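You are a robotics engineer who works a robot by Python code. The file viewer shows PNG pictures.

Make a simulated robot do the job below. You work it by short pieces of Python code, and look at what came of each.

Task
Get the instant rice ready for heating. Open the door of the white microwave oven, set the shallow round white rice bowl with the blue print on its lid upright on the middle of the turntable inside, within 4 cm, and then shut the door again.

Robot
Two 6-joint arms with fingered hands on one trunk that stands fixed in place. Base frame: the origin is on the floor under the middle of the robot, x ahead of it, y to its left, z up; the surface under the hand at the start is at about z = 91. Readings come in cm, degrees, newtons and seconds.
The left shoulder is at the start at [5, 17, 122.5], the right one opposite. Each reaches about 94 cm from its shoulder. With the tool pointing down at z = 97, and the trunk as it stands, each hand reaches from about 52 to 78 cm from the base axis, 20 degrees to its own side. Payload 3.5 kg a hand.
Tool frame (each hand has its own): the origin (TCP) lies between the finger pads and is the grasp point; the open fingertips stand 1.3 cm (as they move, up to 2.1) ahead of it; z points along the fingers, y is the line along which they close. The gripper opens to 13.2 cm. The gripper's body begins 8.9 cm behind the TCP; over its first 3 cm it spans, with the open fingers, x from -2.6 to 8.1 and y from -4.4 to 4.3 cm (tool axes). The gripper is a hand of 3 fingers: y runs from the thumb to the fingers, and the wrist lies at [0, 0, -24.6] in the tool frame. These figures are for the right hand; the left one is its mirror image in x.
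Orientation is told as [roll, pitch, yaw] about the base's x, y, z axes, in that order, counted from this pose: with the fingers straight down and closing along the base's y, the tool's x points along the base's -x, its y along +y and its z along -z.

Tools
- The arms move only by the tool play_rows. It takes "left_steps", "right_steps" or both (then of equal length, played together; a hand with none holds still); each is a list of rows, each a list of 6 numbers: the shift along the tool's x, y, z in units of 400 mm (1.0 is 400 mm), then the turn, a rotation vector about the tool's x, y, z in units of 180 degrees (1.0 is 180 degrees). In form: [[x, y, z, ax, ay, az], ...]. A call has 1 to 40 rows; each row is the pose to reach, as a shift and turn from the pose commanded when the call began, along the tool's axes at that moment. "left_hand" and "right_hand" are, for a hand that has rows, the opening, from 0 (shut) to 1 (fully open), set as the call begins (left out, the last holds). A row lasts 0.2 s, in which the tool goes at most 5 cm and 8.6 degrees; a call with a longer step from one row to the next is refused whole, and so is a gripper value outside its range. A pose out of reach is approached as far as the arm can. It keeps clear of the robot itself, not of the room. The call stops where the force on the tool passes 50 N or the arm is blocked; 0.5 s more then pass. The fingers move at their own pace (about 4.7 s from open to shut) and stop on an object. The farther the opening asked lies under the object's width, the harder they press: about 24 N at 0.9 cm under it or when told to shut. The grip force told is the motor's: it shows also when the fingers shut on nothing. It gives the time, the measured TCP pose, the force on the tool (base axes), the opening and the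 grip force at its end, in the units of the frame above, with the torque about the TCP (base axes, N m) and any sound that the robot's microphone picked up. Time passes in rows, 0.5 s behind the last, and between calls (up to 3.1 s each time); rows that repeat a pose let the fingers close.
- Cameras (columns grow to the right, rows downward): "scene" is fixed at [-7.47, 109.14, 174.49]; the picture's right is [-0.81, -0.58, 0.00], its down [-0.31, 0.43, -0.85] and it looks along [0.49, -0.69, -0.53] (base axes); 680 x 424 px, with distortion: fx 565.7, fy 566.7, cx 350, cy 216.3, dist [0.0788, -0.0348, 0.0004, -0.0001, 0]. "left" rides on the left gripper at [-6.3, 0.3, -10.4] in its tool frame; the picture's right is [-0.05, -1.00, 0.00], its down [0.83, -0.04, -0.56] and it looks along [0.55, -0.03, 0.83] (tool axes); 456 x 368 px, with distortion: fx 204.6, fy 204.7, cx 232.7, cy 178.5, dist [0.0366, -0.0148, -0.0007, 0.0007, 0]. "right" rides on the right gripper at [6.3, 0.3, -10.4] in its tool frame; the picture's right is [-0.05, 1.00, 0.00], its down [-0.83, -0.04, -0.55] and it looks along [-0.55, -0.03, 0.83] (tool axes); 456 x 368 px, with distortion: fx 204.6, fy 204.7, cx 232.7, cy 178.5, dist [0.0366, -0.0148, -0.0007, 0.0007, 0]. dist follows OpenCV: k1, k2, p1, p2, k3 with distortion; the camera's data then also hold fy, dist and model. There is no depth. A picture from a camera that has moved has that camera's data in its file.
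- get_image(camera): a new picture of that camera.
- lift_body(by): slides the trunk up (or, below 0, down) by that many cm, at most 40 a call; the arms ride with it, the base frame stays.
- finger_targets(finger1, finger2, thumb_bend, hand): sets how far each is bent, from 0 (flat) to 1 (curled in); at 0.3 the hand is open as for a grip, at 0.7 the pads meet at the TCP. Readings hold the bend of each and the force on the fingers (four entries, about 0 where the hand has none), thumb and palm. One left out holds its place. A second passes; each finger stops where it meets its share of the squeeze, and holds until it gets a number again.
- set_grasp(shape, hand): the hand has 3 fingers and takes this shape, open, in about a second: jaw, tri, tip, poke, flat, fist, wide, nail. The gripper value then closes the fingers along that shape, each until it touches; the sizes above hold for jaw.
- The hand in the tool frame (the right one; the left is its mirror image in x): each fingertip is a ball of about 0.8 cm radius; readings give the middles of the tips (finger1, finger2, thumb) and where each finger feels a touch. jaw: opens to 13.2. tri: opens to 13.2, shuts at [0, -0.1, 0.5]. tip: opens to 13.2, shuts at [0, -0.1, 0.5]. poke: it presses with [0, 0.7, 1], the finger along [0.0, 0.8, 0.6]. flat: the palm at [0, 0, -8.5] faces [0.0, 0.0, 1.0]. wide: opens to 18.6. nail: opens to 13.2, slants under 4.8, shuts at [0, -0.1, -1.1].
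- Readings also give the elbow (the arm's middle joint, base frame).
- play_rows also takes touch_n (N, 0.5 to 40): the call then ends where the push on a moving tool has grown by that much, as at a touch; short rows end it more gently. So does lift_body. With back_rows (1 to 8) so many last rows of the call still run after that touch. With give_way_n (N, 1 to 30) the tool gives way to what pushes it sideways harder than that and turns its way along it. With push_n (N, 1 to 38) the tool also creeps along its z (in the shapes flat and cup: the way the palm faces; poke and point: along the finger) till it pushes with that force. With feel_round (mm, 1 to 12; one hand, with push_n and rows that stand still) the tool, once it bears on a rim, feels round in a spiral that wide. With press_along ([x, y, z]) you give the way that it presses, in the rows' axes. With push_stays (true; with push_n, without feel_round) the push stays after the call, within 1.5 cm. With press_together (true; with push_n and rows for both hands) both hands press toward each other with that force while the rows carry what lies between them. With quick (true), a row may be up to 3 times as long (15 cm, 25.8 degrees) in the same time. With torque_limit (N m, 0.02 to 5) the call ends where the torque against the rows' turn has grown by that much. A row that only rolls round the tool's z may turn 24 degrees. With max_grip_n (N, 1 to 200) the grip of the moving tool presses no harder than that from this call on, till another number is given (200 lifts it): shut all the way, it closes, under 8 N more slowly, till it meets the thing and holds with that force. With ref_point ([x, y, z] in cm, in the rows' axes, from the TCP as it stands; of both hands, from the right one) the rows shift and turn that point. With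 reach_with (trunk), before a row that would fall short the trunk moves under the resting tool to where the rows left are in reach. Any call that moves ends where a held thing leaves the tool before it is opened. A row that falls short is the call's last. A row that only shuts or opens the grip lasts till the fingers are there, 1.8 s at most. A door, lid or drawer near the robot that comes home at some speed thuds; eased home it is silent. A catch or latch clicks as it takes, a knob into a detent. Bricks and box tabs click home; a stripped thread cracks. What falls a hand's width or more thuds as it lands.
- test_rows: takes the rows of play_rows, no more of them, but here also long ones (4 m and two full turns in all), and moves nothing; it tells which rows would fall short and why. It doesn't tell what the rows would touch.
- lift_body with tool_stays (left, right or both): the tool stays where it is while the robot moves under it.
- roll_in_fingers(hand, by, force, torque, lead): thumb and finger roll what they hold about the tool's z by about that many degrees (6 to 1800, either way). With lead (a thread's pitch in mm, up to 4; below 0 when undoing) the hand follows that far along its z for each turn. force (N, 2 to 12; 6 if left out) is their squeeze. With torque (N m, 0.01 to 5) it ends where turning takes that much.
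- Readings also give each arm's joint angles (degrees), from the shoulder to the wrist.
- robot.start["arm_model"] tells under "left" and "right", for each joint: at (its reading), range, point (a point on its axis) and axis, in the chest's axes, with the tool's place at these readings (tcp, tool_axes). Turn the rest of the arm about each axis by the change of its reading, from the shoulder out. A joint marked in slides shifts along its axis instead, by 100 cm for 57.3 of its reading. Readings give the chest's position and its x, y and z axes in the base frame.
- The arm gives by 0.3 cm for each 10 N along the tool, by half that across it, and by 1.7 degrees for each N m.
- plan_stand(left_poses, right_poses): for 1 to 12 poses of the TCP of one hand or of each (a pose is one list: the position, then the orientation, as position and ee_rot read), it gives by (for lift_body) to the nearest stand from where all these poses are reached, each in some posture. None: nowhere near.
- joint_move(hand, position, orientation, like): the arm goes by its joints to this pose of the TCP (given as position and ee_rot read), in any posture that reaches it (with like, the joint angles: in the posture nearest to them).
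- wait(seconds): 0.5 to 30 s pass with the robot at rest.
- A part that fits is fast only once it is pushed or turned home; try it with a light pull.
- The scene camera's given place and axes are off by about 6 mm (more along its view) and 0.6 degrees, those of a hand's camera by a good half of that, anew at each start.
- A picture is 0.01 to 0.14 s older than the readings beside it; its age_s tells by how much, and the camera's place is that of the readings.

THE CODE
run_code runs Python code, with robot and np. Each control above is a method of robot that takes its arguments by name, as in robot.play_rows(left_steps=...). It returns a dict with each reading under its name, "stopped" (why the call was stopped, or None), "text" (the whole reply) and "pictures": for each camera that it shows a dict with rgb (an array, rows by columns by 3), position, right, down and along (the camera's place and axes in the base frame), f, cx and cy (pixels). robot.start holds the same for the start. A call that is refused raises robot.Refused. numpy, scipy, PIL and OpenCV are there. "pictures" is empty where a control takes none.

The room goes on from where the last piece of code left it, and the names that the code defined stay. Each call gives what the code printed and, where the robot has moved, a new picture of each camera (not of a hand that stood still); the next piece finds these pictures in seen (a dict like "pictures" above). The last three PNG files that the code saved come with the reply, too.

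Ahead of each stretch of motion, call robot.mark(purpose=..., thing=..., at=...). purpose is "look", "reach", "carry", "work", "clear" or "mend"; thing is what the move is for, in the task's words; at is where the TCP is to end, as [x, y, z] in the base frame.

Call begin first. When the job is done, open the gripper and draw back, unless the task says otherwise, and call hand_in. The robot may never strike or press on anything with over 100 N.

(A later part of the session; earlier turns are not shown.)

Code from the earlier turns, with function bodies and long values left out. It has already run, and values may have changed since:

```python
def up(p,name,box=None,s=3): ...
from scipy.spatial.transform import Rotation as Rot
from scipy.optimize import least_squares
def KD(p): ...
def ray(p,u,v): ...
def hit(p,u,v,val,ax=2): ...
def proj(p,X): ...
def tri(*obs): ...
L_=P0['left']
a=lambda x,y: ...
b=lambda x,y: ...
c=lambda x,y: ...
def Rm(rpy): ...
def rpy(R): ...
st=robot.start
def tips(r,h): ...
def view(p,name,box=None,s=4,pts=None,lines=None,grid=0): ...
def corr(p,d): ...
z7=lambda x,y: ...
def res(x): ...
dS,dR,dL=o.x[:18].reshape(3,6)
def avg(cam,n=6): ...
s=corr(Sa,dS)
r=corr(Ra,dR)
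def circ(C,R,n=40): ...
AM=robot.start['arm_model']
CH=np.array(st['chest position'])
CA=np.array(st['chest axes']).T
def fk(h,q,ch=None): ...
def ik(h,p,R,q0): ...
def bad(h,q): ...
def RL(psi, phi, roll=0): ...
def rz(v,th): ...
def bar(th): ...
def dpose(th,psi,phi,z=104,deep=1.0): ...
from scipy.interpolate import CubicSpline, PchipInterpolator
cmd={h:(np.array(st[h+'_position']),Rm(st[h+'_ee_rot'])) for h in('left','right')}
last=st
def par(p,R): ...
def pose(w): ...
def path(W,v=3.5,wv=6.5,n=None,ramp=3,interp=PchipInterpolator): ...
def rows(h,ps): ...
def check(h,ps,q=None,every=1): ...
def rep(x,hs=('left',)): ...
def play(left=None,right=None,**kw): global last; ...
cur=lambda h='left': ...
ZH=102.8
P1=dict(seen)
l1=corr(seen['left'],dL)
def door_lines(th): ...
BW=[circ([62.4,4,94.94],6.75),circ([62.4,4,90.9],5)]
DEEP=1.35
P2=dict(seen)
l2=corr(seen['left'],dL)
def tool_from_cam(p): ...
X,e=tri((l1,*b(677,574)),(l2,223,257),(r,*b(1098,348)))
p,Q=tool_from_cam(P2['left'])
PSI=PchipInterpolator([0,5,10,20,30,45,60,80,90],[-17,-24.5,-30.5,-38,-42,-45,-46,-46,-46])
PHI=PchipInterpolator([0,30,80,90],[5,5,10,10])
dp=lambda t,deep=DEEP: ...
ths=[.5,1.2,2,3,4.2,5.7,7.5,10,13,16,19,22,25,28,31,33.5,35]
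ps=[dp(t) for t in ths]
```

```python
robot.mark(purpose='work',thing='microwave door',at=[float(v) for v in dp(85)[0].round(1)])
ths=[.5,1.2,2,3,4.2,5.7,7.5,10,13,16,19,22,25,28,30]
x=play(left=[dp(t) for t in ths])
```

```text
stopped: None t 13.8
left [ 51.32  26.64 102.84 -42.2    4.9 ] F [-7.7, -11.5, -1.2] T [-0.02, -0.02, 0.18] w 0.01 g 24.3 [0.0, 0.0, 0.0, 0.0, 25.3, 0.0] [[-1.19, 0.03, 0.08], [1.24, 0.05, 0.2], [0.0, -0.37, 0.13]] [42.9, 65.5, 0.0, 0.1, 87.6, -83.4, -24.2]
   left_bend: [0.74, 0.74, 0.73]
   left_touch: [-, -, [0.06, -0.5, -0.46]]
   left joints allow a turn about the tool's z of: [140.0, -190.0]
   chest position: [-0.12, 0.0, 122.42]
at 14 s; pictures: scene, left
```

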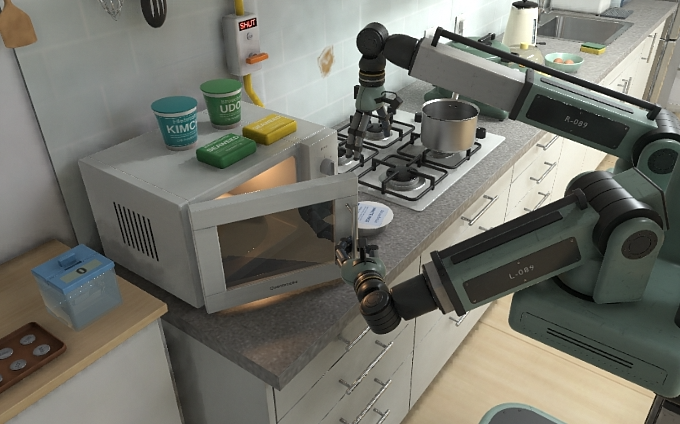

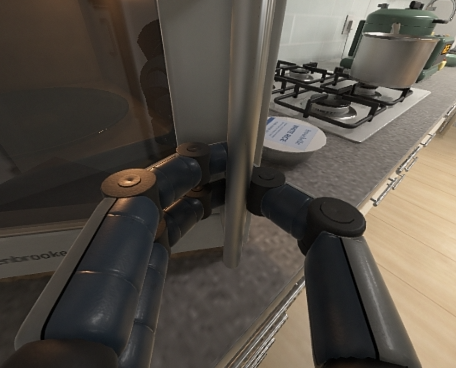

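```python
P3=dict(seen); s3=corr(avg('scene',4),dS); l3=seen['left']
view(s3,'a.png',(170,150,390,330),6)
view(s3,'b.png',(170,150,390,330),6,lines=door_lines(30))
view(l3,'c.png',None,3,pts=tips(last,'left'),lines=door_lines(30)[:3]+BW)
print(cur(),par(*tool_from_cam(l3)))
```

```text
[ 51.74  27.2  102.68 -42.     5.  ] [ 51.26  26.72 102.96 -41.94   4.76]
at 14 s; pictures: a.png, b.png, c.png
```

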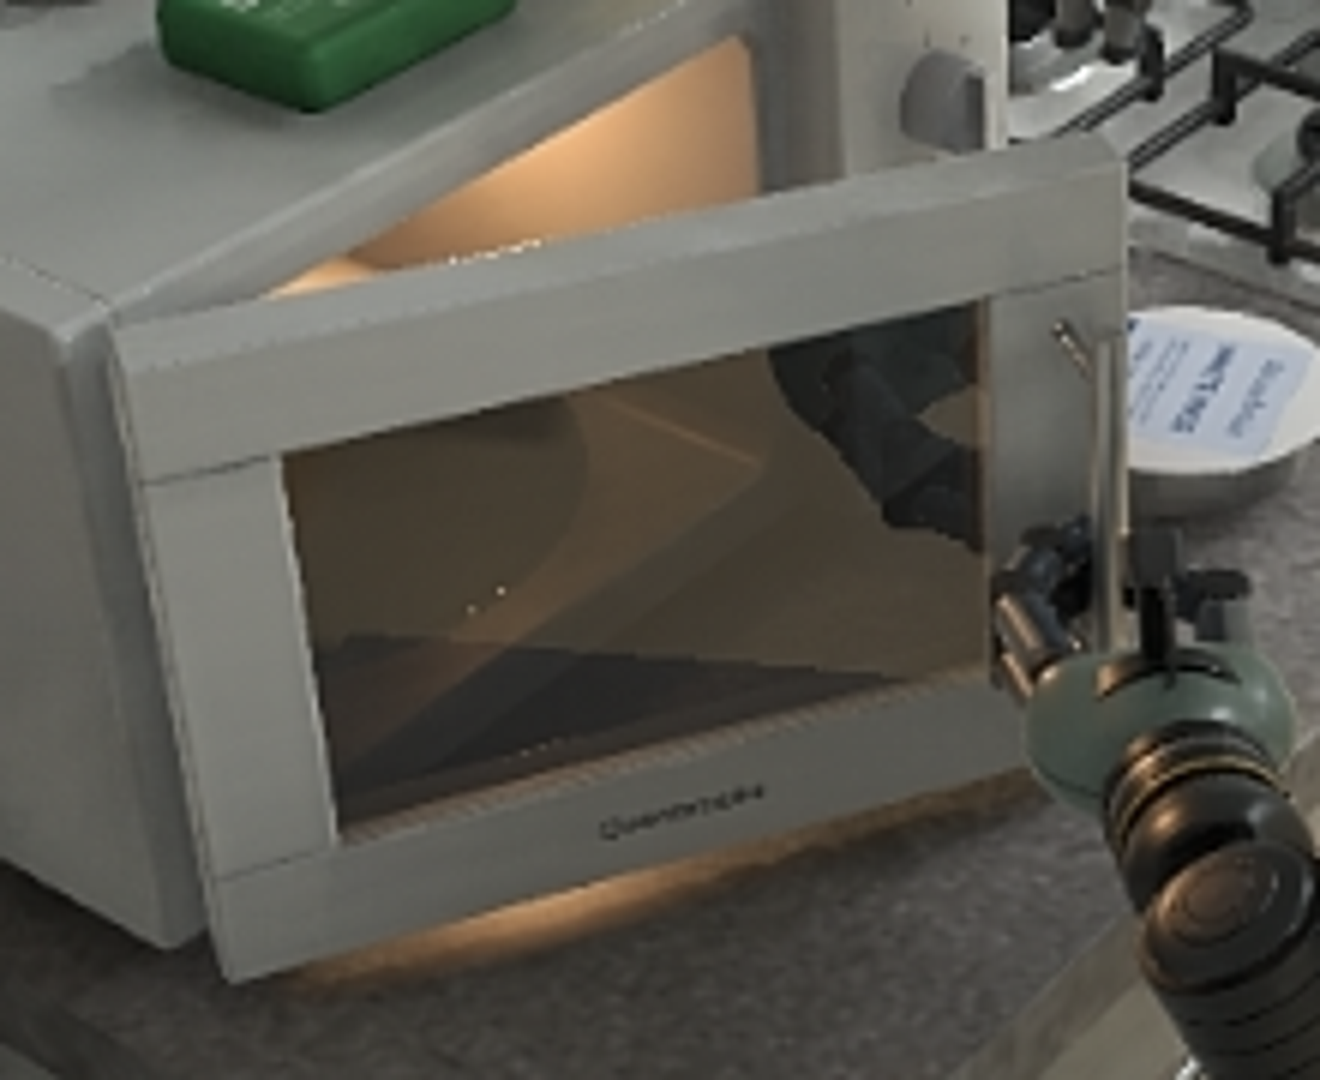

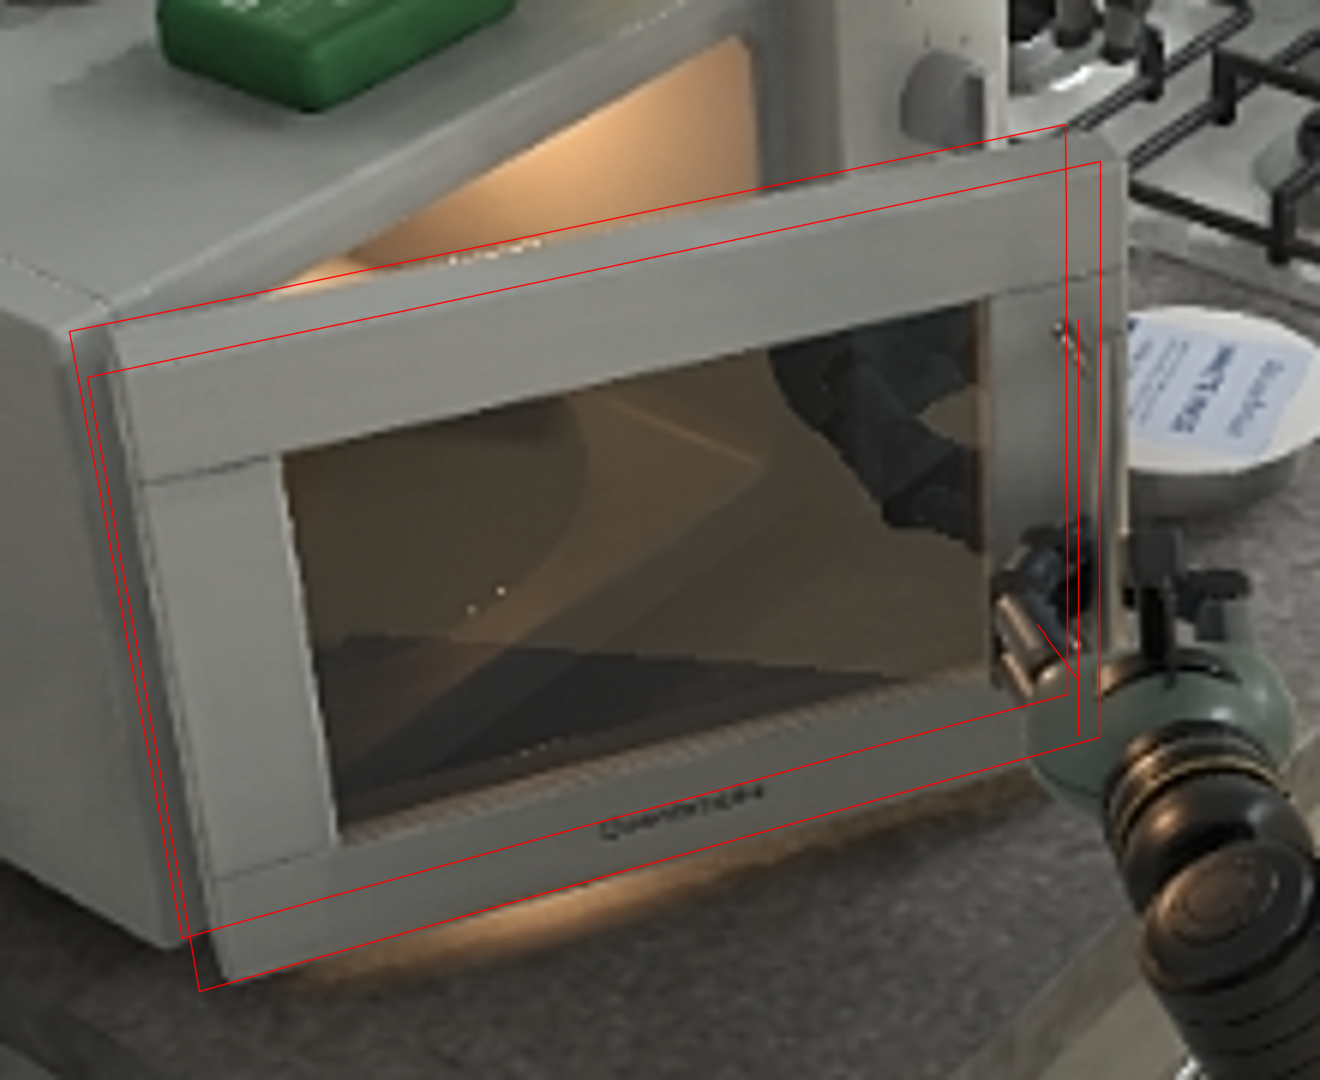

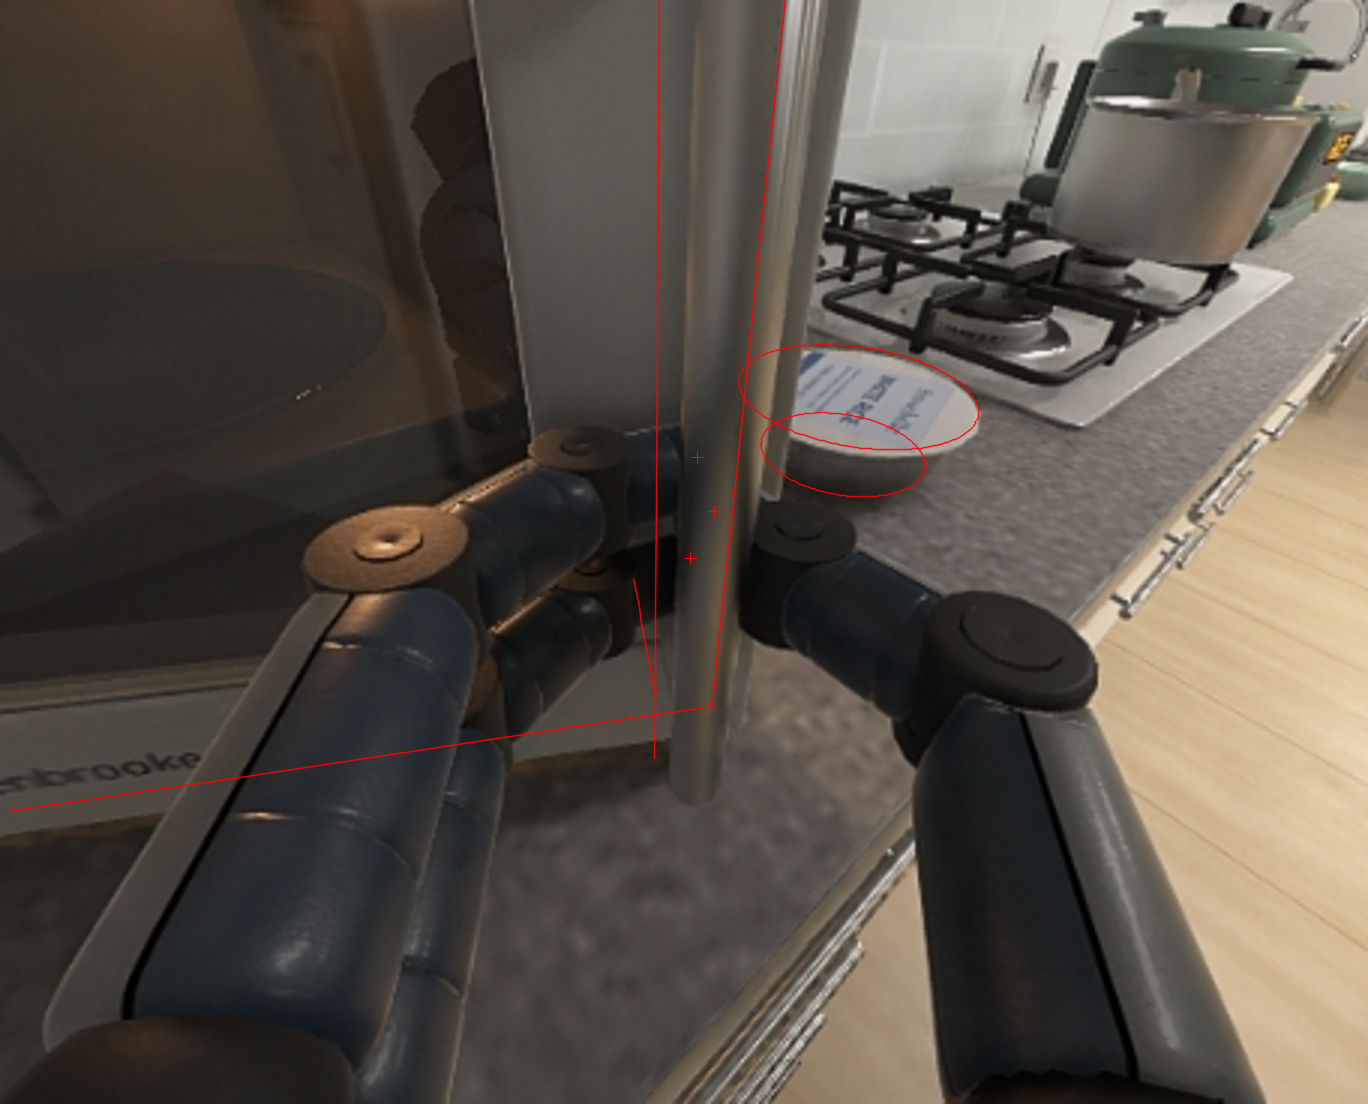

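```python
z6=lambda x,y:(170+(x+.5)/6-.5,150+(y+.5)/6-.5)
zz=lambda x,y:(260+(x+.5)/6-.5,110+(y+.5)/6-.5)
A=np.array([hit(s,*a(594,1015),92.76),hit(s,*a(524,608),117.85),hit(s,*zz(286,222),117.85),hit(s,*a(536,683),113.5),hit(s,*a(604,645),113.5),hit(s,*zz(203,376),113.5)])[:,:2]
B=np.array([hit(s,*z6(233,986),92.76),hit(s,*z6(127,372),117.85),hit(s,*z6(1124,163),117.85),hit(s,*z6(143,485),113.5),hit(s,*z6(274,458),113.5),hit(s,*z6(993,296),113.5)])[:,:2]
print(A,B)
o=least_squares(lambda x:np.ravel([x[:2]+rz(p-x[:2],x[2])-q for p,q in zip(A,B)]),[69.5,52.5,30]);print(o.x,o.fun)
print('cavity top right',hit(s,*z6(745,35),72.4,0),'floor right',hit(s,*z6(765,465),72.4,0),'floor edge',hit(s,*z6(500,670),72.4,0))
```

```text
[[69.3  52.79]
 [69.18 52.79]
 [69.46 18.58]
 [69.44 52.68]
 [69.34 48.52]
 [69.46 23.76]] [[69.13 52.87]
 [69.17 52.77]
 [52.02 23.64]
 [69.46 52.71]
 [67.29 49.23]
 [54.74 27.62]]
[69.45 52.79 30.64] [ 0.2  -0.    0.05  0.16  0.01 -0.29 -0.08 -0.01 -0.1  -0.06 -0.08  0.2 ]
cavity top right [ 72.4   20.06 115.36] floor right [72.4  20.41 95.72] floor edge [72.4  36.13 94.74]
at 14 s; pictures: none, as the robot has not moved
```

```python
HG=np.array([69.45,52.8]); HB=np.array([65.5,21.1])
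PSI=PchipInterpolator([0,5,10,20,30,35,45,60,80,90],[-17,-25,-31.5,-39.5,-43.5,-45.5,-48,-49,-49,-49])
ths=[32,35,39,44,49,54,59,64,69,73,76.5,79,80]
ps=[dp(t) for t in ths]
q=check('left',ps);print(robot.test_rows(left_steps=rows('left',ps))['text'])
```

```text
0 [ 50.3  27.1 102.7 -44.3   5. ] [ 44.3  65.6   0.    0.4  86.  -86.7 -24.3] []
1 [ 49.   28.1 102.7 -45.5   5.1] [ 46.8  65.8   0.    0.5  84.4 -90.  -24.3] []
2 [ 47.4  29.7 102.7 -46.7   5.4] [ 49.9  66.3   0.    0.8  82.3 -93.9 -24.3] []
3 [ 45.5  31.7 102.7 -47.9   6. ] [ 53.7  67.    0.    1.3  79.9 -98.2 -24.3] []
4 [ 43.8  34.  102.6 -48.4   6.6] [  57.2   67.9    0.     1.8   77.7 -101.8  -24.3] []
5 [ 42.4  36.4 102.6 -48.8   7.4] [  60.5   68.9    0.     2.5   75.8 -105.   -24.2] []
6 [ 41.1  38.9 102.6 -49.    8.1] [  63.3   70.     0.     3.3   74.1 -107.8  -24.1] []
7 [ 40.1  41.4 102.6 -49.    8.8] [  65.8   71.     0.     4.3   72.7 -110.   -24. ] []
8 [ 39.3  44.1 102.6 -49.    9.4] [  67.9   72.     0.     5.4   71.6 -112.   -23.8] []
9 [ 38.9  46.3 102.6 -49.    9.7] [  69.3   72.8    0.     6.4   70.9 -113.3  -23.6] []
10 [ 38.6  48.2 102.6 -49.    9.9] [  70.3   73.4    0.     7.3   70.6 -114.4  -23.4] []
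11 [ 38.5  49.6 102.6 -49.   10. ] [  70.9   73.8    0.     8.    70.4 -115.   -23.3] [6]
12 [ 38.4  50.2 102.6 -49.   10. ] [  71.1   73.9    0.     8.3   70.4 -115.3  -23.2] [6]
every row is in reach
left fingertips at the last pose, as now bent (base frame): [[38.6, 49.8, 103.8], [38.4, 50.0, 101.4], [38.2, 49.6, 102.6]]
at 14 s; pictures: scene
```

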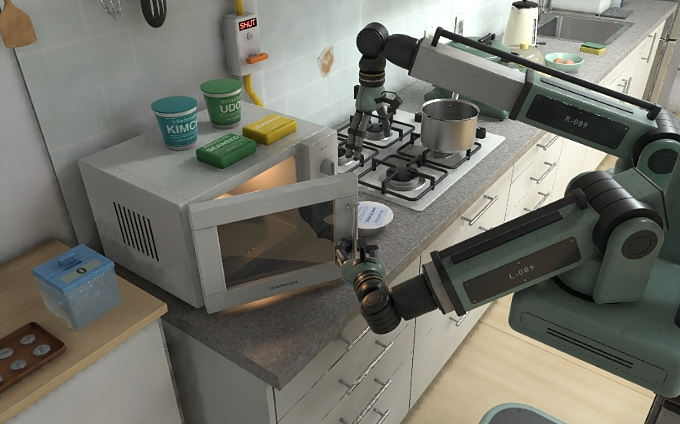

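```python
PSI=PchipInterpolator([0,5,10,20,30,35,45,60,80,90],[-17,-25,-31.5,-39.5,-43.5,-45.5,-46.5,-46.5,-46,-46])
PHI=PchipInterpolator([0,35,80,90],[5,5,18,18])
ps=[dp(t) for t in ths]
q=check('left',ps,every=3)
robot.mark(purpose='work',thing='microwave door',at=[float(v) for v in ps[-1][0].round(1)])
x=play(left=ps)
```

```text
0 [ 50.3  27.1 102.7 -44.4   5. ] [ 44.3  65.6   0.    0.4  86.  -86.8 -24.3] []
3 [ 45.5  31.8 102.7 -46.5   6.4] [ 53.8  66.9   0.    0.9  80.  -96.9 -24.2] []
6 [ 41.2  38.9 102.5 -46.5  12.1] [  63.4   71.4    0.     2.5   71.6 -104.4  -23.1] []
9 [ 38.9  46.4 102.4 -46.1  17.2] [  69.1   75.5    0.     5.2   65.8 -108.8  -22.4] []
12 [ 38.4  50.3 102.4 -46.   18. ] [  71.    76.7    0.     7.1   64.7 -110.5  -22.3] []
stopped: None t 17.0
left [ 38.56  50.2  102.51 -46.01  18.1 ] F [-0.3, -0.8, 0.0] T [0.0, -0.01, -0.02] w 0.01 g 12.2 [0.0, 0.0, 0.0, 0.0, 0.0, 0.0] [[-1.13, 0.15, 0.39], [1.16, 0.18, 0.29], [-0.07, -0.3, 0.03]] [70.9, 77.0, 0.0, 7.0, 64.8, -110.6, -22.1]
   left_bend: [0.73, 0.73, 0.74]
   left joints allow a turn about the tool's z of: [150.0, -190.0]
   chest position: [0.05, 0.03, 122.48]
at 17 s; pictures: scene, left
```

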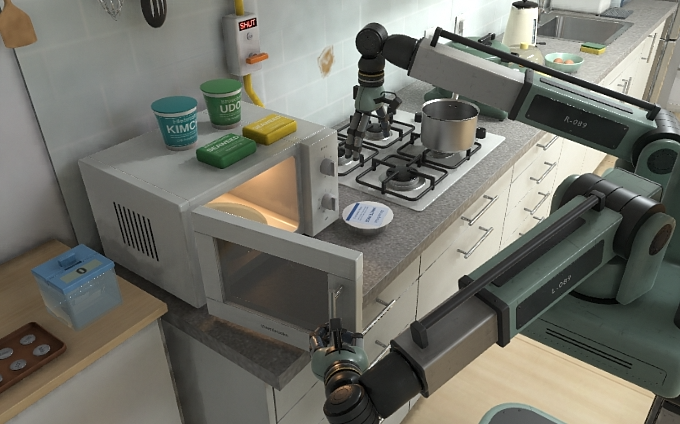

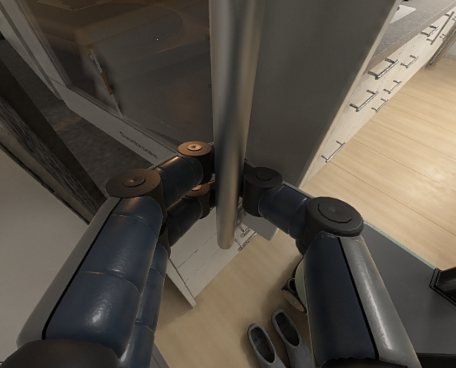

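```python
P4=dict(seen); s4=corr(avg('scene',5),dS)
view(s4,'a.png',(170,130,380,360),5,lines=door_lines(80))
view(s4,'b.png',(190,140,330,245),10)
view(P3['left'],'c.png',(240,100,340,180),12)
# hand outline from start picture
y7=lambda x,y:(240+(x+.5)/7-.5,100+(y+.5)/7-.5)
p0=np.array(st['left_position']);Q0=Rm(st['left_ee_rot'])
for n,q,y in [('cam',(92,348),50.9),('cam',(160,312),48.6),('cam',(140,440),50.9),('cam',(128,330),50.9),('cable',(158,288),49.7),('box',(475,428),50.4),('box',(525,440),50.4),('box',(530,570),50.4),('box',(560,420),48.4),('box',(565,545),48.4)]:
    print(n,Q0.T@(hit(s,*y7(*q),y,1)-p0))
for n,q,xx in [('pip',(110,585),-2.3),('dip',(210,447),-2.2),('tpip',(1155,685),-1.2),('tdip',(1148,548),-1.05)]:
    print(n,Q0.T@(hit(L_,*b(*q),p0[0]-xx,0)-p0))
```

```text
cam [ -7.77   1.47 -12.58]
cam [ -7.84  -0.83 -12.58]
cam [ -6.53   1.47 -10.63]
cam [ -6.57   1.47 -13.37]
cable [ -6.72   0.27 -13.9 ]
box [  3.07   0.99 -13.61]
box [  4.44   0.99 -13.74]
box [  4.44   0.99 -10.62]
box [  3.78  -1.01 -13.2 ]
box [  3.81  -1.02 -10.15]
pip [-2.32  5.6  -5.58]
dip [-2.22  6.69 -2.5 ]
tpip [-1.2  -5.19 -5.32]
tdip [-1.04 -7.07 -2.25]
at 17 s; pictures: a.png, b.png, c.png
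```

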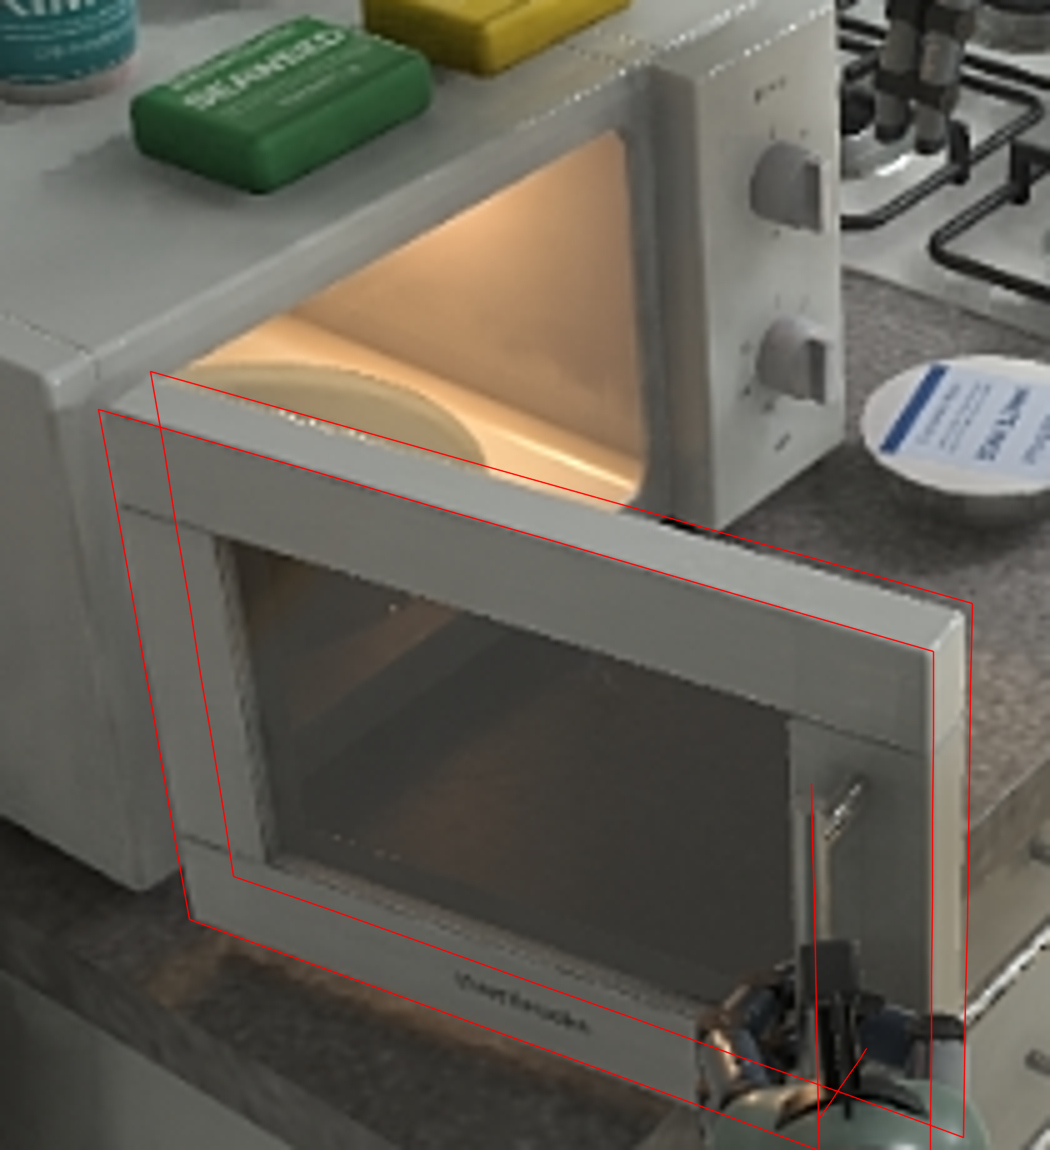

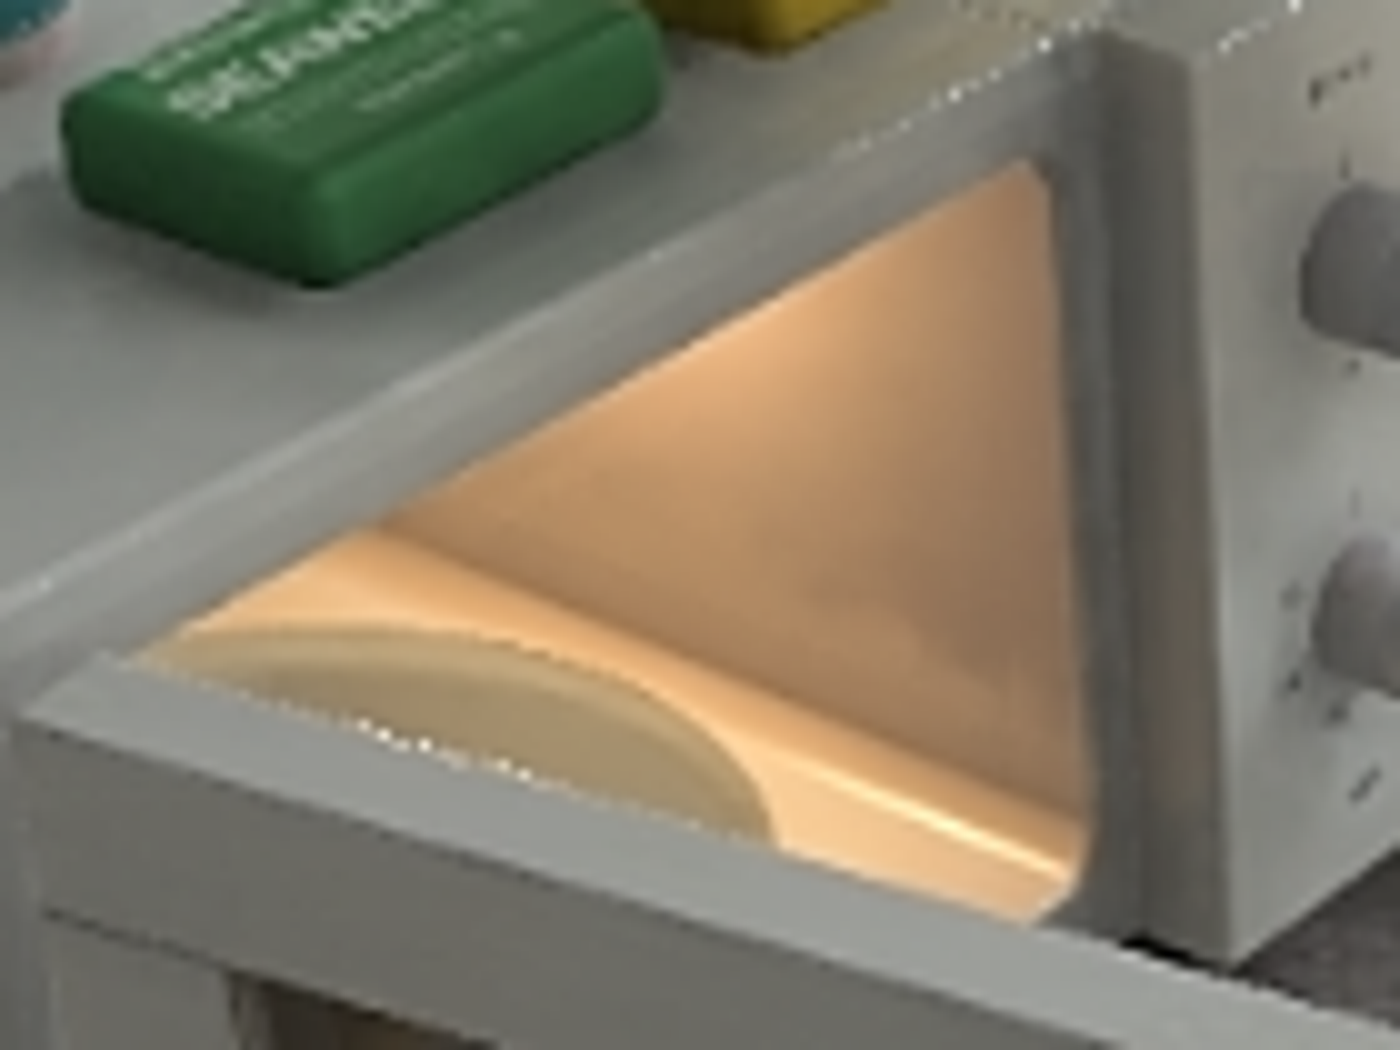

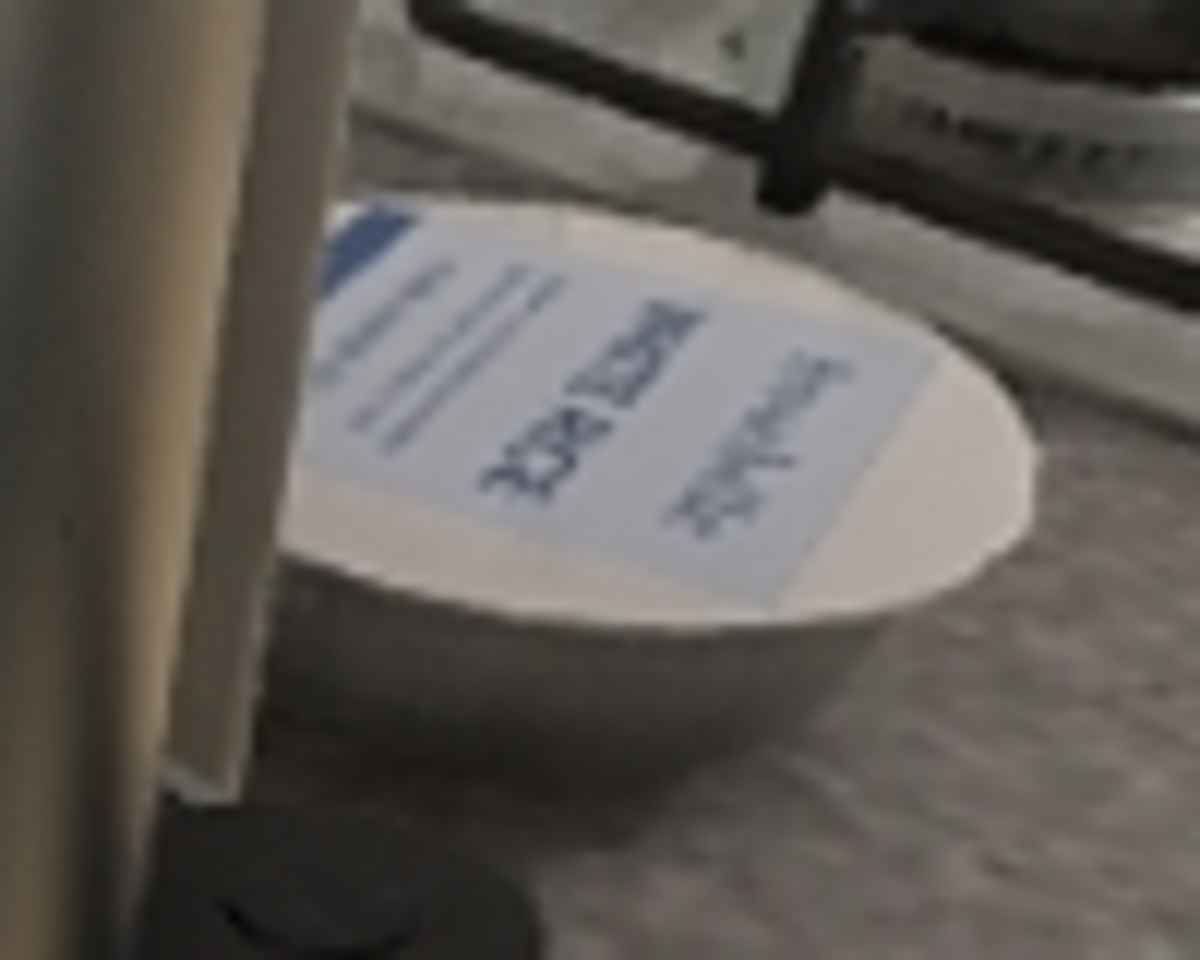

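```python
z10=lambda x,y:(190+(x+.5)/10-.5,140+(y+.5)/10-.5)
TS=[(s,z10(*q)) for q in [(190,637),(300,622),(400,622),(500,637),(600,668),(680,710),(740,768),(775,830)]]+[(s,z6(*q)) for q in [(588,450),(580,510),(550,565)]]
TL=[(P3['left'],b(*q)) for q in [(0,273),(100,265),(200,262),(300,271),(360,292),(386,322)]]
def fitc(obs,x0):
    def f(x):
        out=[]
        for p,u in obs:
            q=proj(p,circ(x[:3],x[3],720)); d=np.linalg.norm(q-u,axis=1); i=min(d.argmin(),718); t=q[i+1]-q[i]; t/=np.linalg.norm(t); e=u-q[i]; out.append(t[0]*e[1]-t[1]*e[0])
        return out
    o=least_squares(f,x0,diff_step=1e-4);return o.x,o.fun
print(fitc(TS+TL,[87,35.7,96.5,12.5]))
for q in [(1000,178),(700,342),(400,510),(200,622),(1055,300),(1085,700),(1040,915)]: print(hit(s,*z10(*q),72.4,0))
g=dict(P3['left']);g['rgb']=np.clip(g['rgb'].astype(float)*3-80,0,255).astype(np.uint8)
TT=fitc(TS+TL,[87,35.7,96.5,12.5])[0]
view(g,'a.png',(0,0,200,220),5,lines=[circ(TT[:3],TT[3]),[[72.4,20.2,115.3],[72.4,20.2,94.7],[72.4,51,94.7]]])
```

```text
(array([87.13, 35.69, 96.72, 14.05]), array([-0.4 ,  0.47,  0.89,  0.91,  0.81,  0.73,  0.29,  0.19,  0.14, -0.46,  0.02,  0.89, -0.44, -0.68, -0.95, -1.66, -0.15]))
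[ 72.4   21.52 115.46]
[ 72.4   31.38 115.49]
[ 72.4   40.25 115.43]
[ 72.4   45.68 115.38]
[ 72.4   19.91 111.63]
[ 72.4   19.68 100.49]
[72.4  21.79 95.28]
at 17 s; pictures: a.png
```

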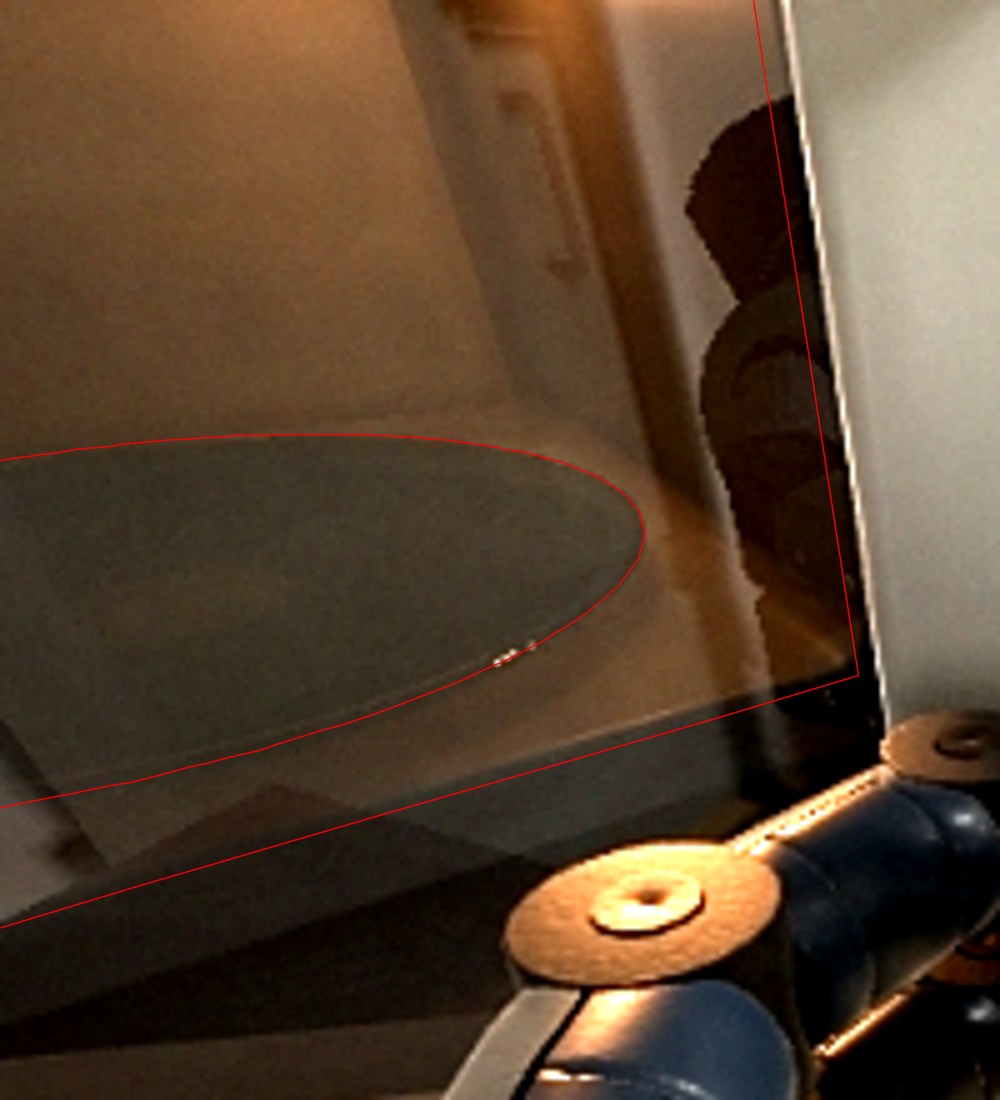

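```python
def fkN(Qs,h='left'):
    m=AM[h];N=len(Qs);R=np.tile(np.eye(3),(N,1,1));t=np.zeros((N,3))
    for i in [0,1,3,4,5,6]:
        ax=np.array(m['axis'][i]);pt=np.array(m['point'][i]);d=Qs[:,i]-m['at'][i]
        if m['slides'][i]: t=t+(R@ax)*d[:,None]*100/57.3
        else:
            Ri=Rot.from_rotvec(np.radians(d)[:,None]*ax/np.linalg.norm(ax)).as_matrix(); t=t+np.einsum('nij,nj->ni',R,pt-Ri@pt);R=R@Ri
    return CH+(R@np.array(m['tcp'])+t)@CA.T, CA@R@np.array(m['tool_axes']).T
def hand_spheres(w):
    y=w/2+.8; f=(w-3)/10.2; dip=3.5+3.4*f; pip=4.6+1.*f
    S_=[]
    for x_,sg in[(1.2,1),(-1.2,1),(0,-1)]: S_+=[[x_,sg*y,.5,1],[x_,sg*dip,-2.2,1.2],[x_,sg*pip,-5.3,1.4]]
    S_+=[[0,2,-10.5,3.1],[0,-2,-10.5,3.1],[-6.5,0,-12,2.0],[3.4,0,-12,1.8],[0,0,-15,3.6],[0,0,-19,3.6],[0,0,-24.6,5]]
    return np.array(S_,float)
SH=np.array([5,17.1,122.5])
def body(P,R,w):
    H=hand_spheres(w);X=P[:,None]+np.einsum('nij,kj->nki',R,H[:,:3]);W=X[:,-1];u=SH-W;u/=np.linalg.norm(u,axis=1)[:,None]
    A=W[:,None]+u[:,None]*np.array([7,14,21,28])[None,:,None]
    return np.concatenate([X,A,A[:,1:]+[0,0,6.5]],1),np.concatenate([H[:,3],[5,6.5,6.5,6.5,2.5,2.5,2.5]])
def sbox(X,lo,hi):
    lo=np.array(lo);hi=np.array(hi);q=np.abs(X-(lo+hi)/2)-(hi-lo)/2
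    return np.linalg.norm(np.maximum(q,0),axis=-1)+np.minimum(q.max(-1),0)
def todoor(X,th):
    t=np.radians(th);d=X[...,:2]-HG
    return np.stack([HG[0]+d[...,0]*np.cos(t)-d[...,1]*np.sin(t),HG[1]+d[...,0]*np.sin(t)+d[...,1]*np.cos(t),X[...,2]],-1)
def scyl(X,c_,r_,z0,z1):
    q=np.stack([np.linalg.norm(X[...,:2]-c_,axis=-1)-r_,np.abs(X[...,2]-(z0+z1)/2)-(z1-z0)/2],-1)
    return np.linalg.norm(np.maximum(q,0),axis=-1)+np.minimum(q.max(-1),0)
def dists(X,th,bowl=None):
    D=todoor(X,th)
    o=dict(door=sbox(D,[69.35,18.5,92.7],[72.4,52.8,117.9]),handle=sbox(D,[64.8,20.4,96],[69.4,21.8,114.3]),
      counter=sbox(X,[46.5,-200,0],[110,56,91]),drawers=sbox(X,[44,-200,0],[110,56,86]),panel=sbox(X,[69.3,7.3,92],[104.5,19.9,117.9]),knobs=sbox(X,[66.1,10.4,97],[70,15.4,113]),
      top=sbox(X,[72.3,7.3,115.4],[104.5,52.8,117.9]),lwall=sbox(X,[72.3,51,92],[104.5,52.8,117.9]),floor=sbox(X,[72.3,7.3,92],[104.5,52.8,95.3]),table=scyl(X,np.array([87.2,35.6]),14,95,96.8),
      stove=sbox(X,[56,-62,90],[104,-9,96]),rhand=sbox(X,[59.5,-5,113.3],[65.5,12,145]),rcam=sbox(X,[54,1,123],[60,6,129]))
    if bowl is not None: o['bowl']=scyl(X,np.array(bowl[:2]),6.8,bowl[2],bowl[2]+4)
    return o
def clear(ps,w,th,bowl=None):
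    X,r_=body(np.array([p for p,Q in ps]),np.array([Q for p,Q in ps]),w)
    print({k:(round(float((v-r_).min()),1),int((v-r_).min(1).argmin())) for k,v in dists(X,th,bowl).items() if (v-r_).min()<6})
IDX=[0,1,3,4,5,6]
def optimize(Qi,w,th,bowl=None,margin=2.5,wr=25):
    Qi=np.array(Qi);N=len(Qi);lo=np.array([-100,42,.5,-160,-112,-168.]);hi=np.array([100,134,15.6,160,-14,168.])
    mg=np.ones(2*N-1)*margin; 
    def f(x):
        Q=Qi.copy();Q[1:-1,IDX]=x.reshape(-1,6);P,R=fkN(Q)
        dP=np.diff(P,axis=0);dR=Rot.from_matrix(R[1:]@R[:-1].transpose(0,2,1)).as_rotvec()*wr
        Q2=np.zeros((2*N-1,7));Q2[::2]=Q;Q2[1::2]=(Q[1:]+Q[:-1])/2
        X,r_=body(*fkN(Q2),w);d=np.min(list(dists(X,th,bowl).values()),0)-r_
        return np.concatenate([dP.ravel(),dR.ravel(),1.5*np.diff(dP,axis=0).ravel(),1.5*np.diff(dR,axis=0).ravel(),.08*np.diff(Q,axis=0).ravel(),8*np.maximum(mg[:,None]-d,0)[1:-1].ravel()])
    o=least_squares(f,np.clip(Qi[1:-1][:,IDX],lo+.01,hi-.01).ravel(),bounds=(np.tile(lo,N-2),np.tile(hi,N-2)),max_nfev=60)
    Q=Qi.copy();Q[1:-1,IDX]=o.x.reshape(-1,6);print('cost',o.cost);return Q
def from_joints(Q,A,B,v=3.6,wv=6.8,ramp=3):
    sp=CubicSpline(np.arange(len(Q)),Q);uu=np.linspace(0,len(Q)-1,400);P,R=fkN(sp(uu))
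    sl=np.concatenate([[0],np.cumsum(np.maximum(np.linalg.norm(np.diff(P,axis=0),axis=1)/v,np.degrees(Rot.from_matrix(R[1:]@R[:-1].transpose(0,2,1)).magnitude())/wv))])
    n=int(np.ceil(sl[-1]+ramp-1));k=np.arange(n);s_=np.minimum(1,np.minimum(k+1,n-k)/ramp);ss=np.cumsum(s_)/s_.sum()*sl[-1]
    P,R=fkN(sp(np.interp(ss,sl,uu)));out=[(p,Rot.from_matrix(r_).as_matrix()) for p,r_ in zip(P,R)]
    if B is not None: out[-1]=B
    return out
def lin(qs,N):
    qs=np.array(qs);return np.stack([np.interp(np.linspace(0,len(qs)-1,N),np.arange(len(qs)),qs[:,j]) for j in range(7)],1)
BC=np.array([62.4,4.0]); GPSI,GPHI=35,27
Rg=RL(GPSI,GPHI); Pg=np.array([*BC,94.65])+0.7*Rg[:,2]
Ppre=Pg-6*Rg[:,2]+[0,0,2.0]
q0=np.array(last['left_joint angles'])
back=dpose(80,-43,20,ZH,-3.5)
qb=ik('left',*back,q0);qp=ik('left',Ppre,Rg,[-35,75,0,2,-80,-60,150]);print(qb,qp)
qm=ik('left',*pose([29,42,102,-20,50]),qb);qm2=ik('left',*pose([42,20,102,10,75]),[0,95,0,1,0,-80,90]);print(qm,qm2)
Q=optimize(lin([qb,qm,qm2,qp],15),3.5,80,bowl=[*BC,91])
ps=from_joints(Q,back,(Ppre,Rg));check('left',ps,qb);clear(ps,3.5,80,[*BC,91])
print([round(float(np.degrees(np.arcsin(Q_[2,1]))),0) for p,Q_ in ps])
```

```text
[  75.71   79.42    0.      7.28   63.04 -112.41  -21.19] [-38.6   74.97   0.     2.95 -66.42 -68.84 186.59]
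[ 73.15  87.12   0.    -5.89  39.92 -89.83  -4.28] [  3.34  96.16   0.    -6.3   -1.74 -81.26  96.68]
cost 411.37957022865305
0 [ 34.8  53.6 105.1 -41.7  21.3] [  76.1   81.1    0.     6.9   62.6 -112.2  -19. ] []
1 [ 34.3  54.  107.4 -38.9  24. ] [  76.7   84.6    0.     6.3   61.5 -111.6  -14.5] []
2 [ 33.9  54.3 111.  -34.5  28.2] [  77.    90.2    0.     5.4   59.7 -110.7   -7.2] []
3 [ 34.2  54.2 114.5 -29.6  32.9] [  76.2   96.2    0.     4.6   57.3 -109.5    1. ] []
4 [ 35.2  53.7 117.7 -24.4  37.7] [  74.1  102.     0.     4.1   54.1 -107.7    9.5] []
5 [ 36.7  52.6 120.2 -19.   42.4] [  70.6  107.3    0.     3.4   49.9 -105.6   18.3] []
6 [ 38.6  50.8 121.9 -13.6  47.1] [  65.6  111.9    0.     2.7   44.4 -103.1   27.2] []
7 [ 40.8  48.3 122.7  -8.1  51.7] [  59.1  115.5    0.     1.9   37.5 -100.5   36.7] []
8 [ 43.   45.5 122.9  -2.9  55.8] [ 51.4 118.1   0.    1.3  29.7 -98.2  46.4] []
9 [ 45.1  42.6 122.6   1.9  59.3] [ 43.3 119.3   0.    0.8  21.5 -96.2  56. ] []
10 [ 47.   39.7 121.8   6.4  62.1] [ 35.1 119.4   0.    0.6  13.5 -94.7  65.5] []
11 [ 48.8  36.7 120.8  10.6  64.2] [ 27.1 118.6   0.    0.5   6.  -93.4  74.8] []
12 [ 50.4  33.8 119.6  14.6  65.5] [ 19.6 117.1   0.    0.5  -1.  -92.4  83.9] []
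13 [ 51.8  30.7 118.2  18.4  65.8] [ 12.5 115.    0.    0.5  -7.3 -91.4  93. ] []
14 [ 52.8  27.7 116.6  22.   65.2] [  5.9 112.4   0.    0.5 -13.1 -90.2 101.9] []
15 [ 53.7  24.7 114.9  25.5  63.7] [ -0.3 109.4   0.    0.5 -18.4 -88.8 110.7] []
16 [ 54.3  21.6 113.   28.7  61.3] [ -6.1 106.2   0.    0.5 -23.4 -87.2 119.5] []
17 [ 54.8  18.6 111.1  31.6  58.3] [-11.6 102.6   0.    0.5 -28.1 -85.3 128.3] []
18 [ 55.3  15.7 109.1  33.9  54.3] [-16.8  98.6   0.    0.5 -32.9 -82.6 137.1] []
19 [ 55.8  12.9 107.   35.3  49.7] [-21.7  94.2   0.    0.5 -38.  -78.9 146.1] []
20 [ 56.4  10.  104.9  36.   44.5] [-26.4  89.5   0.    0.6 -43.9 -75.1 155.6] []
21 [ 57.1   7.1 102.9  36.   39. ] [-30.8  84.7   0.    1.  -50.7 -71.8 165.5] []
22 [ 57.8   4.1 101.   35.6  33.2] [-34.9  79.8   0.    1.8 -58.3 -69.6 175.9] [7]
23 [58.3  2.2 99.7 35.2 29.1] [-37.4  76.5   0.    2.5 -63.7 -68.9 183.1] [7]
24 [58.5  1.3 99.1 35.  27. ] [-38.6  75.    0.    2.9 -66.4 -68.8 186.6] [7]
{'door': (2.5, 9), 'handle': (2.1, 0), 'counter': (5.8, 24), 'stove': (5.2, 24), 'rhand': (2.3, 18), 'rcam': (2.3, 18), 'bowl': (1.8, 24)}
[-1.0, -2.0, -4.0, -5.0, -6.0, -7.0, -6.0, -5.0, -4.0, -2.0, -1.0, 1.0, 3.0, 5.0, 7.0, 9.0, 10.0, 11.0, 10.0, 9.0, 7.0, 5.0, 3.0, 1.0, 0.0]
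at 17 s; pictures: none, as the robot has not moved
```

```python
print('pot rim',[hit(s,*q,z).round(0) for z in(107,) for q in[(421,108),(479,112),(450,99),(450,121),(484,132)]], tri((s,450,110),(P3['left'],*b(1203,106))))
CH0=np.array([0,0.1,122.42]); DROP=22
def settrunk(d):
    global CH,SH
    CH=CH0-[0,0,d]; SH=np.array([5,17.1,122.5-d])
settrunk(DROP)
GPSI,GPHI=30,27
Rg=RL(GPSI,GPHI); Pg=np.array([*BC,94.65])+0.7*Rg[:,2]; Ppre=Pg-5*Rg[:,2]+[0,0,2.5]
qp=ik('left',Ppre,Rg,[-35,100,0,2,-60,-60,150])
g0=par(Pg,Rg)
W=[par(Ppre,Rg),g0,[*(Pg+[-.5,0,2.2]),31,27],[58,9,99.5,40,27],[58,20,101,52,27],[64,31,101.5,40,27],[76,35.5,101.5,22,27],[87.8,35.7,100.5,15,27]]
q=check('left',[pose(w) for w in W],qp)
settrunk(0)
def body(P,R,w):
    ws=np.interp(np.linspace(0,1,len(P)),np.linspace(0,1,np.size(w)),np.atleast_1d(w)) if np.size(w)>1 else np.full(len(P),w)
    H0,H1=hand_spheres(0),hand_spheres(1);H=H0[None]+(H1-H0)[None]*ws[:,None,None]
    X=P[:,None]+np.einsum('nij,nkj->nki',R,H[...,:3]);W=X[:,-1];u=SH-W;u/=np.linalg.norm(u,axis=1)[:,None]
    A=W[:,None]+u[:,None]*np.array([7,14,21,28])[None,:,None]
    return np.concatenate([X,A,A[:,1:]+[0,0,6.5]],1),np.concatenate([H0[:,3],[5,6.5,6.5,6.5,2.5,2.5,2.5]])
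_d=dists
def dists(X,th,bowl=None):
    o=_d(X,th,bowl);o.pop('rhand');o.pop('rcam');return o
Pup=Ppre+[0,0,DROP]
qu=ik('left',Pup,Rg,qp);print(qu)
Q=optimize(lin([qb,[70,107,0,3.4,50,-105,18],[20,117,0,1,0,-92,84],qu],15),[3,9,13,13],80,margin=2.5)
psT=from_joints(Q,back,(Pup,Rg));check('left',psT,qb,2);clear(psT,[3,9,13,13],80)
```

```text
pot rim [array([ 73., -41., 107.]), array([ 57., -48., 107.]), array([ 69., -53., 107.]), array([ 61., -37., 107.]), array([ 49., -36., 107.])] (array([ 64.31, -43.62, 107.4 ]), [0.19, 0.19])
0 [59.1  2.1 99.1 30.  27. ] [-36.5 102.7   0.    1.6 -57.5 -75.7 157.4] []
1 [62.9  4.3 94.3 30.  27. ] [-31.3  96.3   0.    2.2 -57.5 -68.  160.2] []
2 [62.4  4.3 96.5 31.  27. ] [-31.9  99.    0.    2.3 -57.1 -70.7 158.6] []
3 [58.   9.  99.5 40.  27. ] [-31.5 103.5   0.    0.9 -59.  -80.2 159.3] []
4 [ 58.  20. 101.  52.  27.] [-19.9 105.6   0.    0.9 -58.9 -81.7 157.7] []
5 [ 64.   31.  101.5  40.   27. ] [ -0.2 106.1   0.    1.1 -42.6 -58.1 136.9] []
6 [ 76.   35.5 101.5  22.   27. ] [ 11.4 103.3   0.    6.4 -14.2 -41.6 105.6] []
7 [ 87.8  35.7 100.5  15.   27. ] [ 11.9 100.1   0.   12.6  -4.6 -37.2  95. ] []
[-36.47 102.67   0.     1.55 -57.47 -75.65 157.39]
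cost 314.59257757602296
0 [ 34.9  53.6 105.1 -41.9  20.8] [  76.2   80.8    0.     7.    62.9 -112.3  -19.4] []
2 [ 34.3  54.4 110.8 -36.5  24.8] [  77.1   88.6    0.     6.    62.5 -111.9   -9.1] []
4 [ 35.8  54.3 117.6 -29.9  29.9] [  75.1   98.3    0.     5.3   61.1 -110.1    5. ] []
6 [ 39.6  51.1 122.3 -22.3  35.6] [  68.8  106.9    0.     3.8   56.8 -105.    19.7] []
8 [ 43.8  46.  124.6 -15.   40.8] [ 59.1 113.4   0.    2.1  49.3 -98.5  33.9] []
10 [ 47.9  40.5 125.8  -8.2  45.2] [ 47.  118.4   0.    0.9  38.7 -92.6  48.6] []
12 [ 51.9  34.8 126.5  -1.6  48.5] [ 33.  121.6   0.    0.5  25.7 -87.8  64.3] []
14 [ 55.2  28.7 126.7   5.1  49.9] [ 18.2 122.5   0.    0.5  10.9 -83.7  80.6] []
16 [ 57.7  22.2 126.3  11.8  48.3] [  3.2 121.1   0.    0.5  -5.2 -79.8  97.9] []
18 [ 59.1  15.4 125.1  18.5  43.7] [-11.3 117.3   0.    0.5 -22.3 -76.3 116.6] []
20 [ 59.4   8.7 123.3  24.6  36.1] [-24.8 110.8   0.    0.6 -40.2 -74.1 136.9] []
22 [ 59.1   3.2 121.5  29.1  28.5] [-34.7 104.1   0.    1.3 -54.8 -75.  154.1] []
23 [ 59.1   2.1 121.1  30.   27. ] [-36.5 102.7   0.    1.6 -57.5 -75.7 157.4] []
{'door': (2.5, 5), 'handle': (1.8, 0)}
at 17 s; pictures: none, as the robot has not moved
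```

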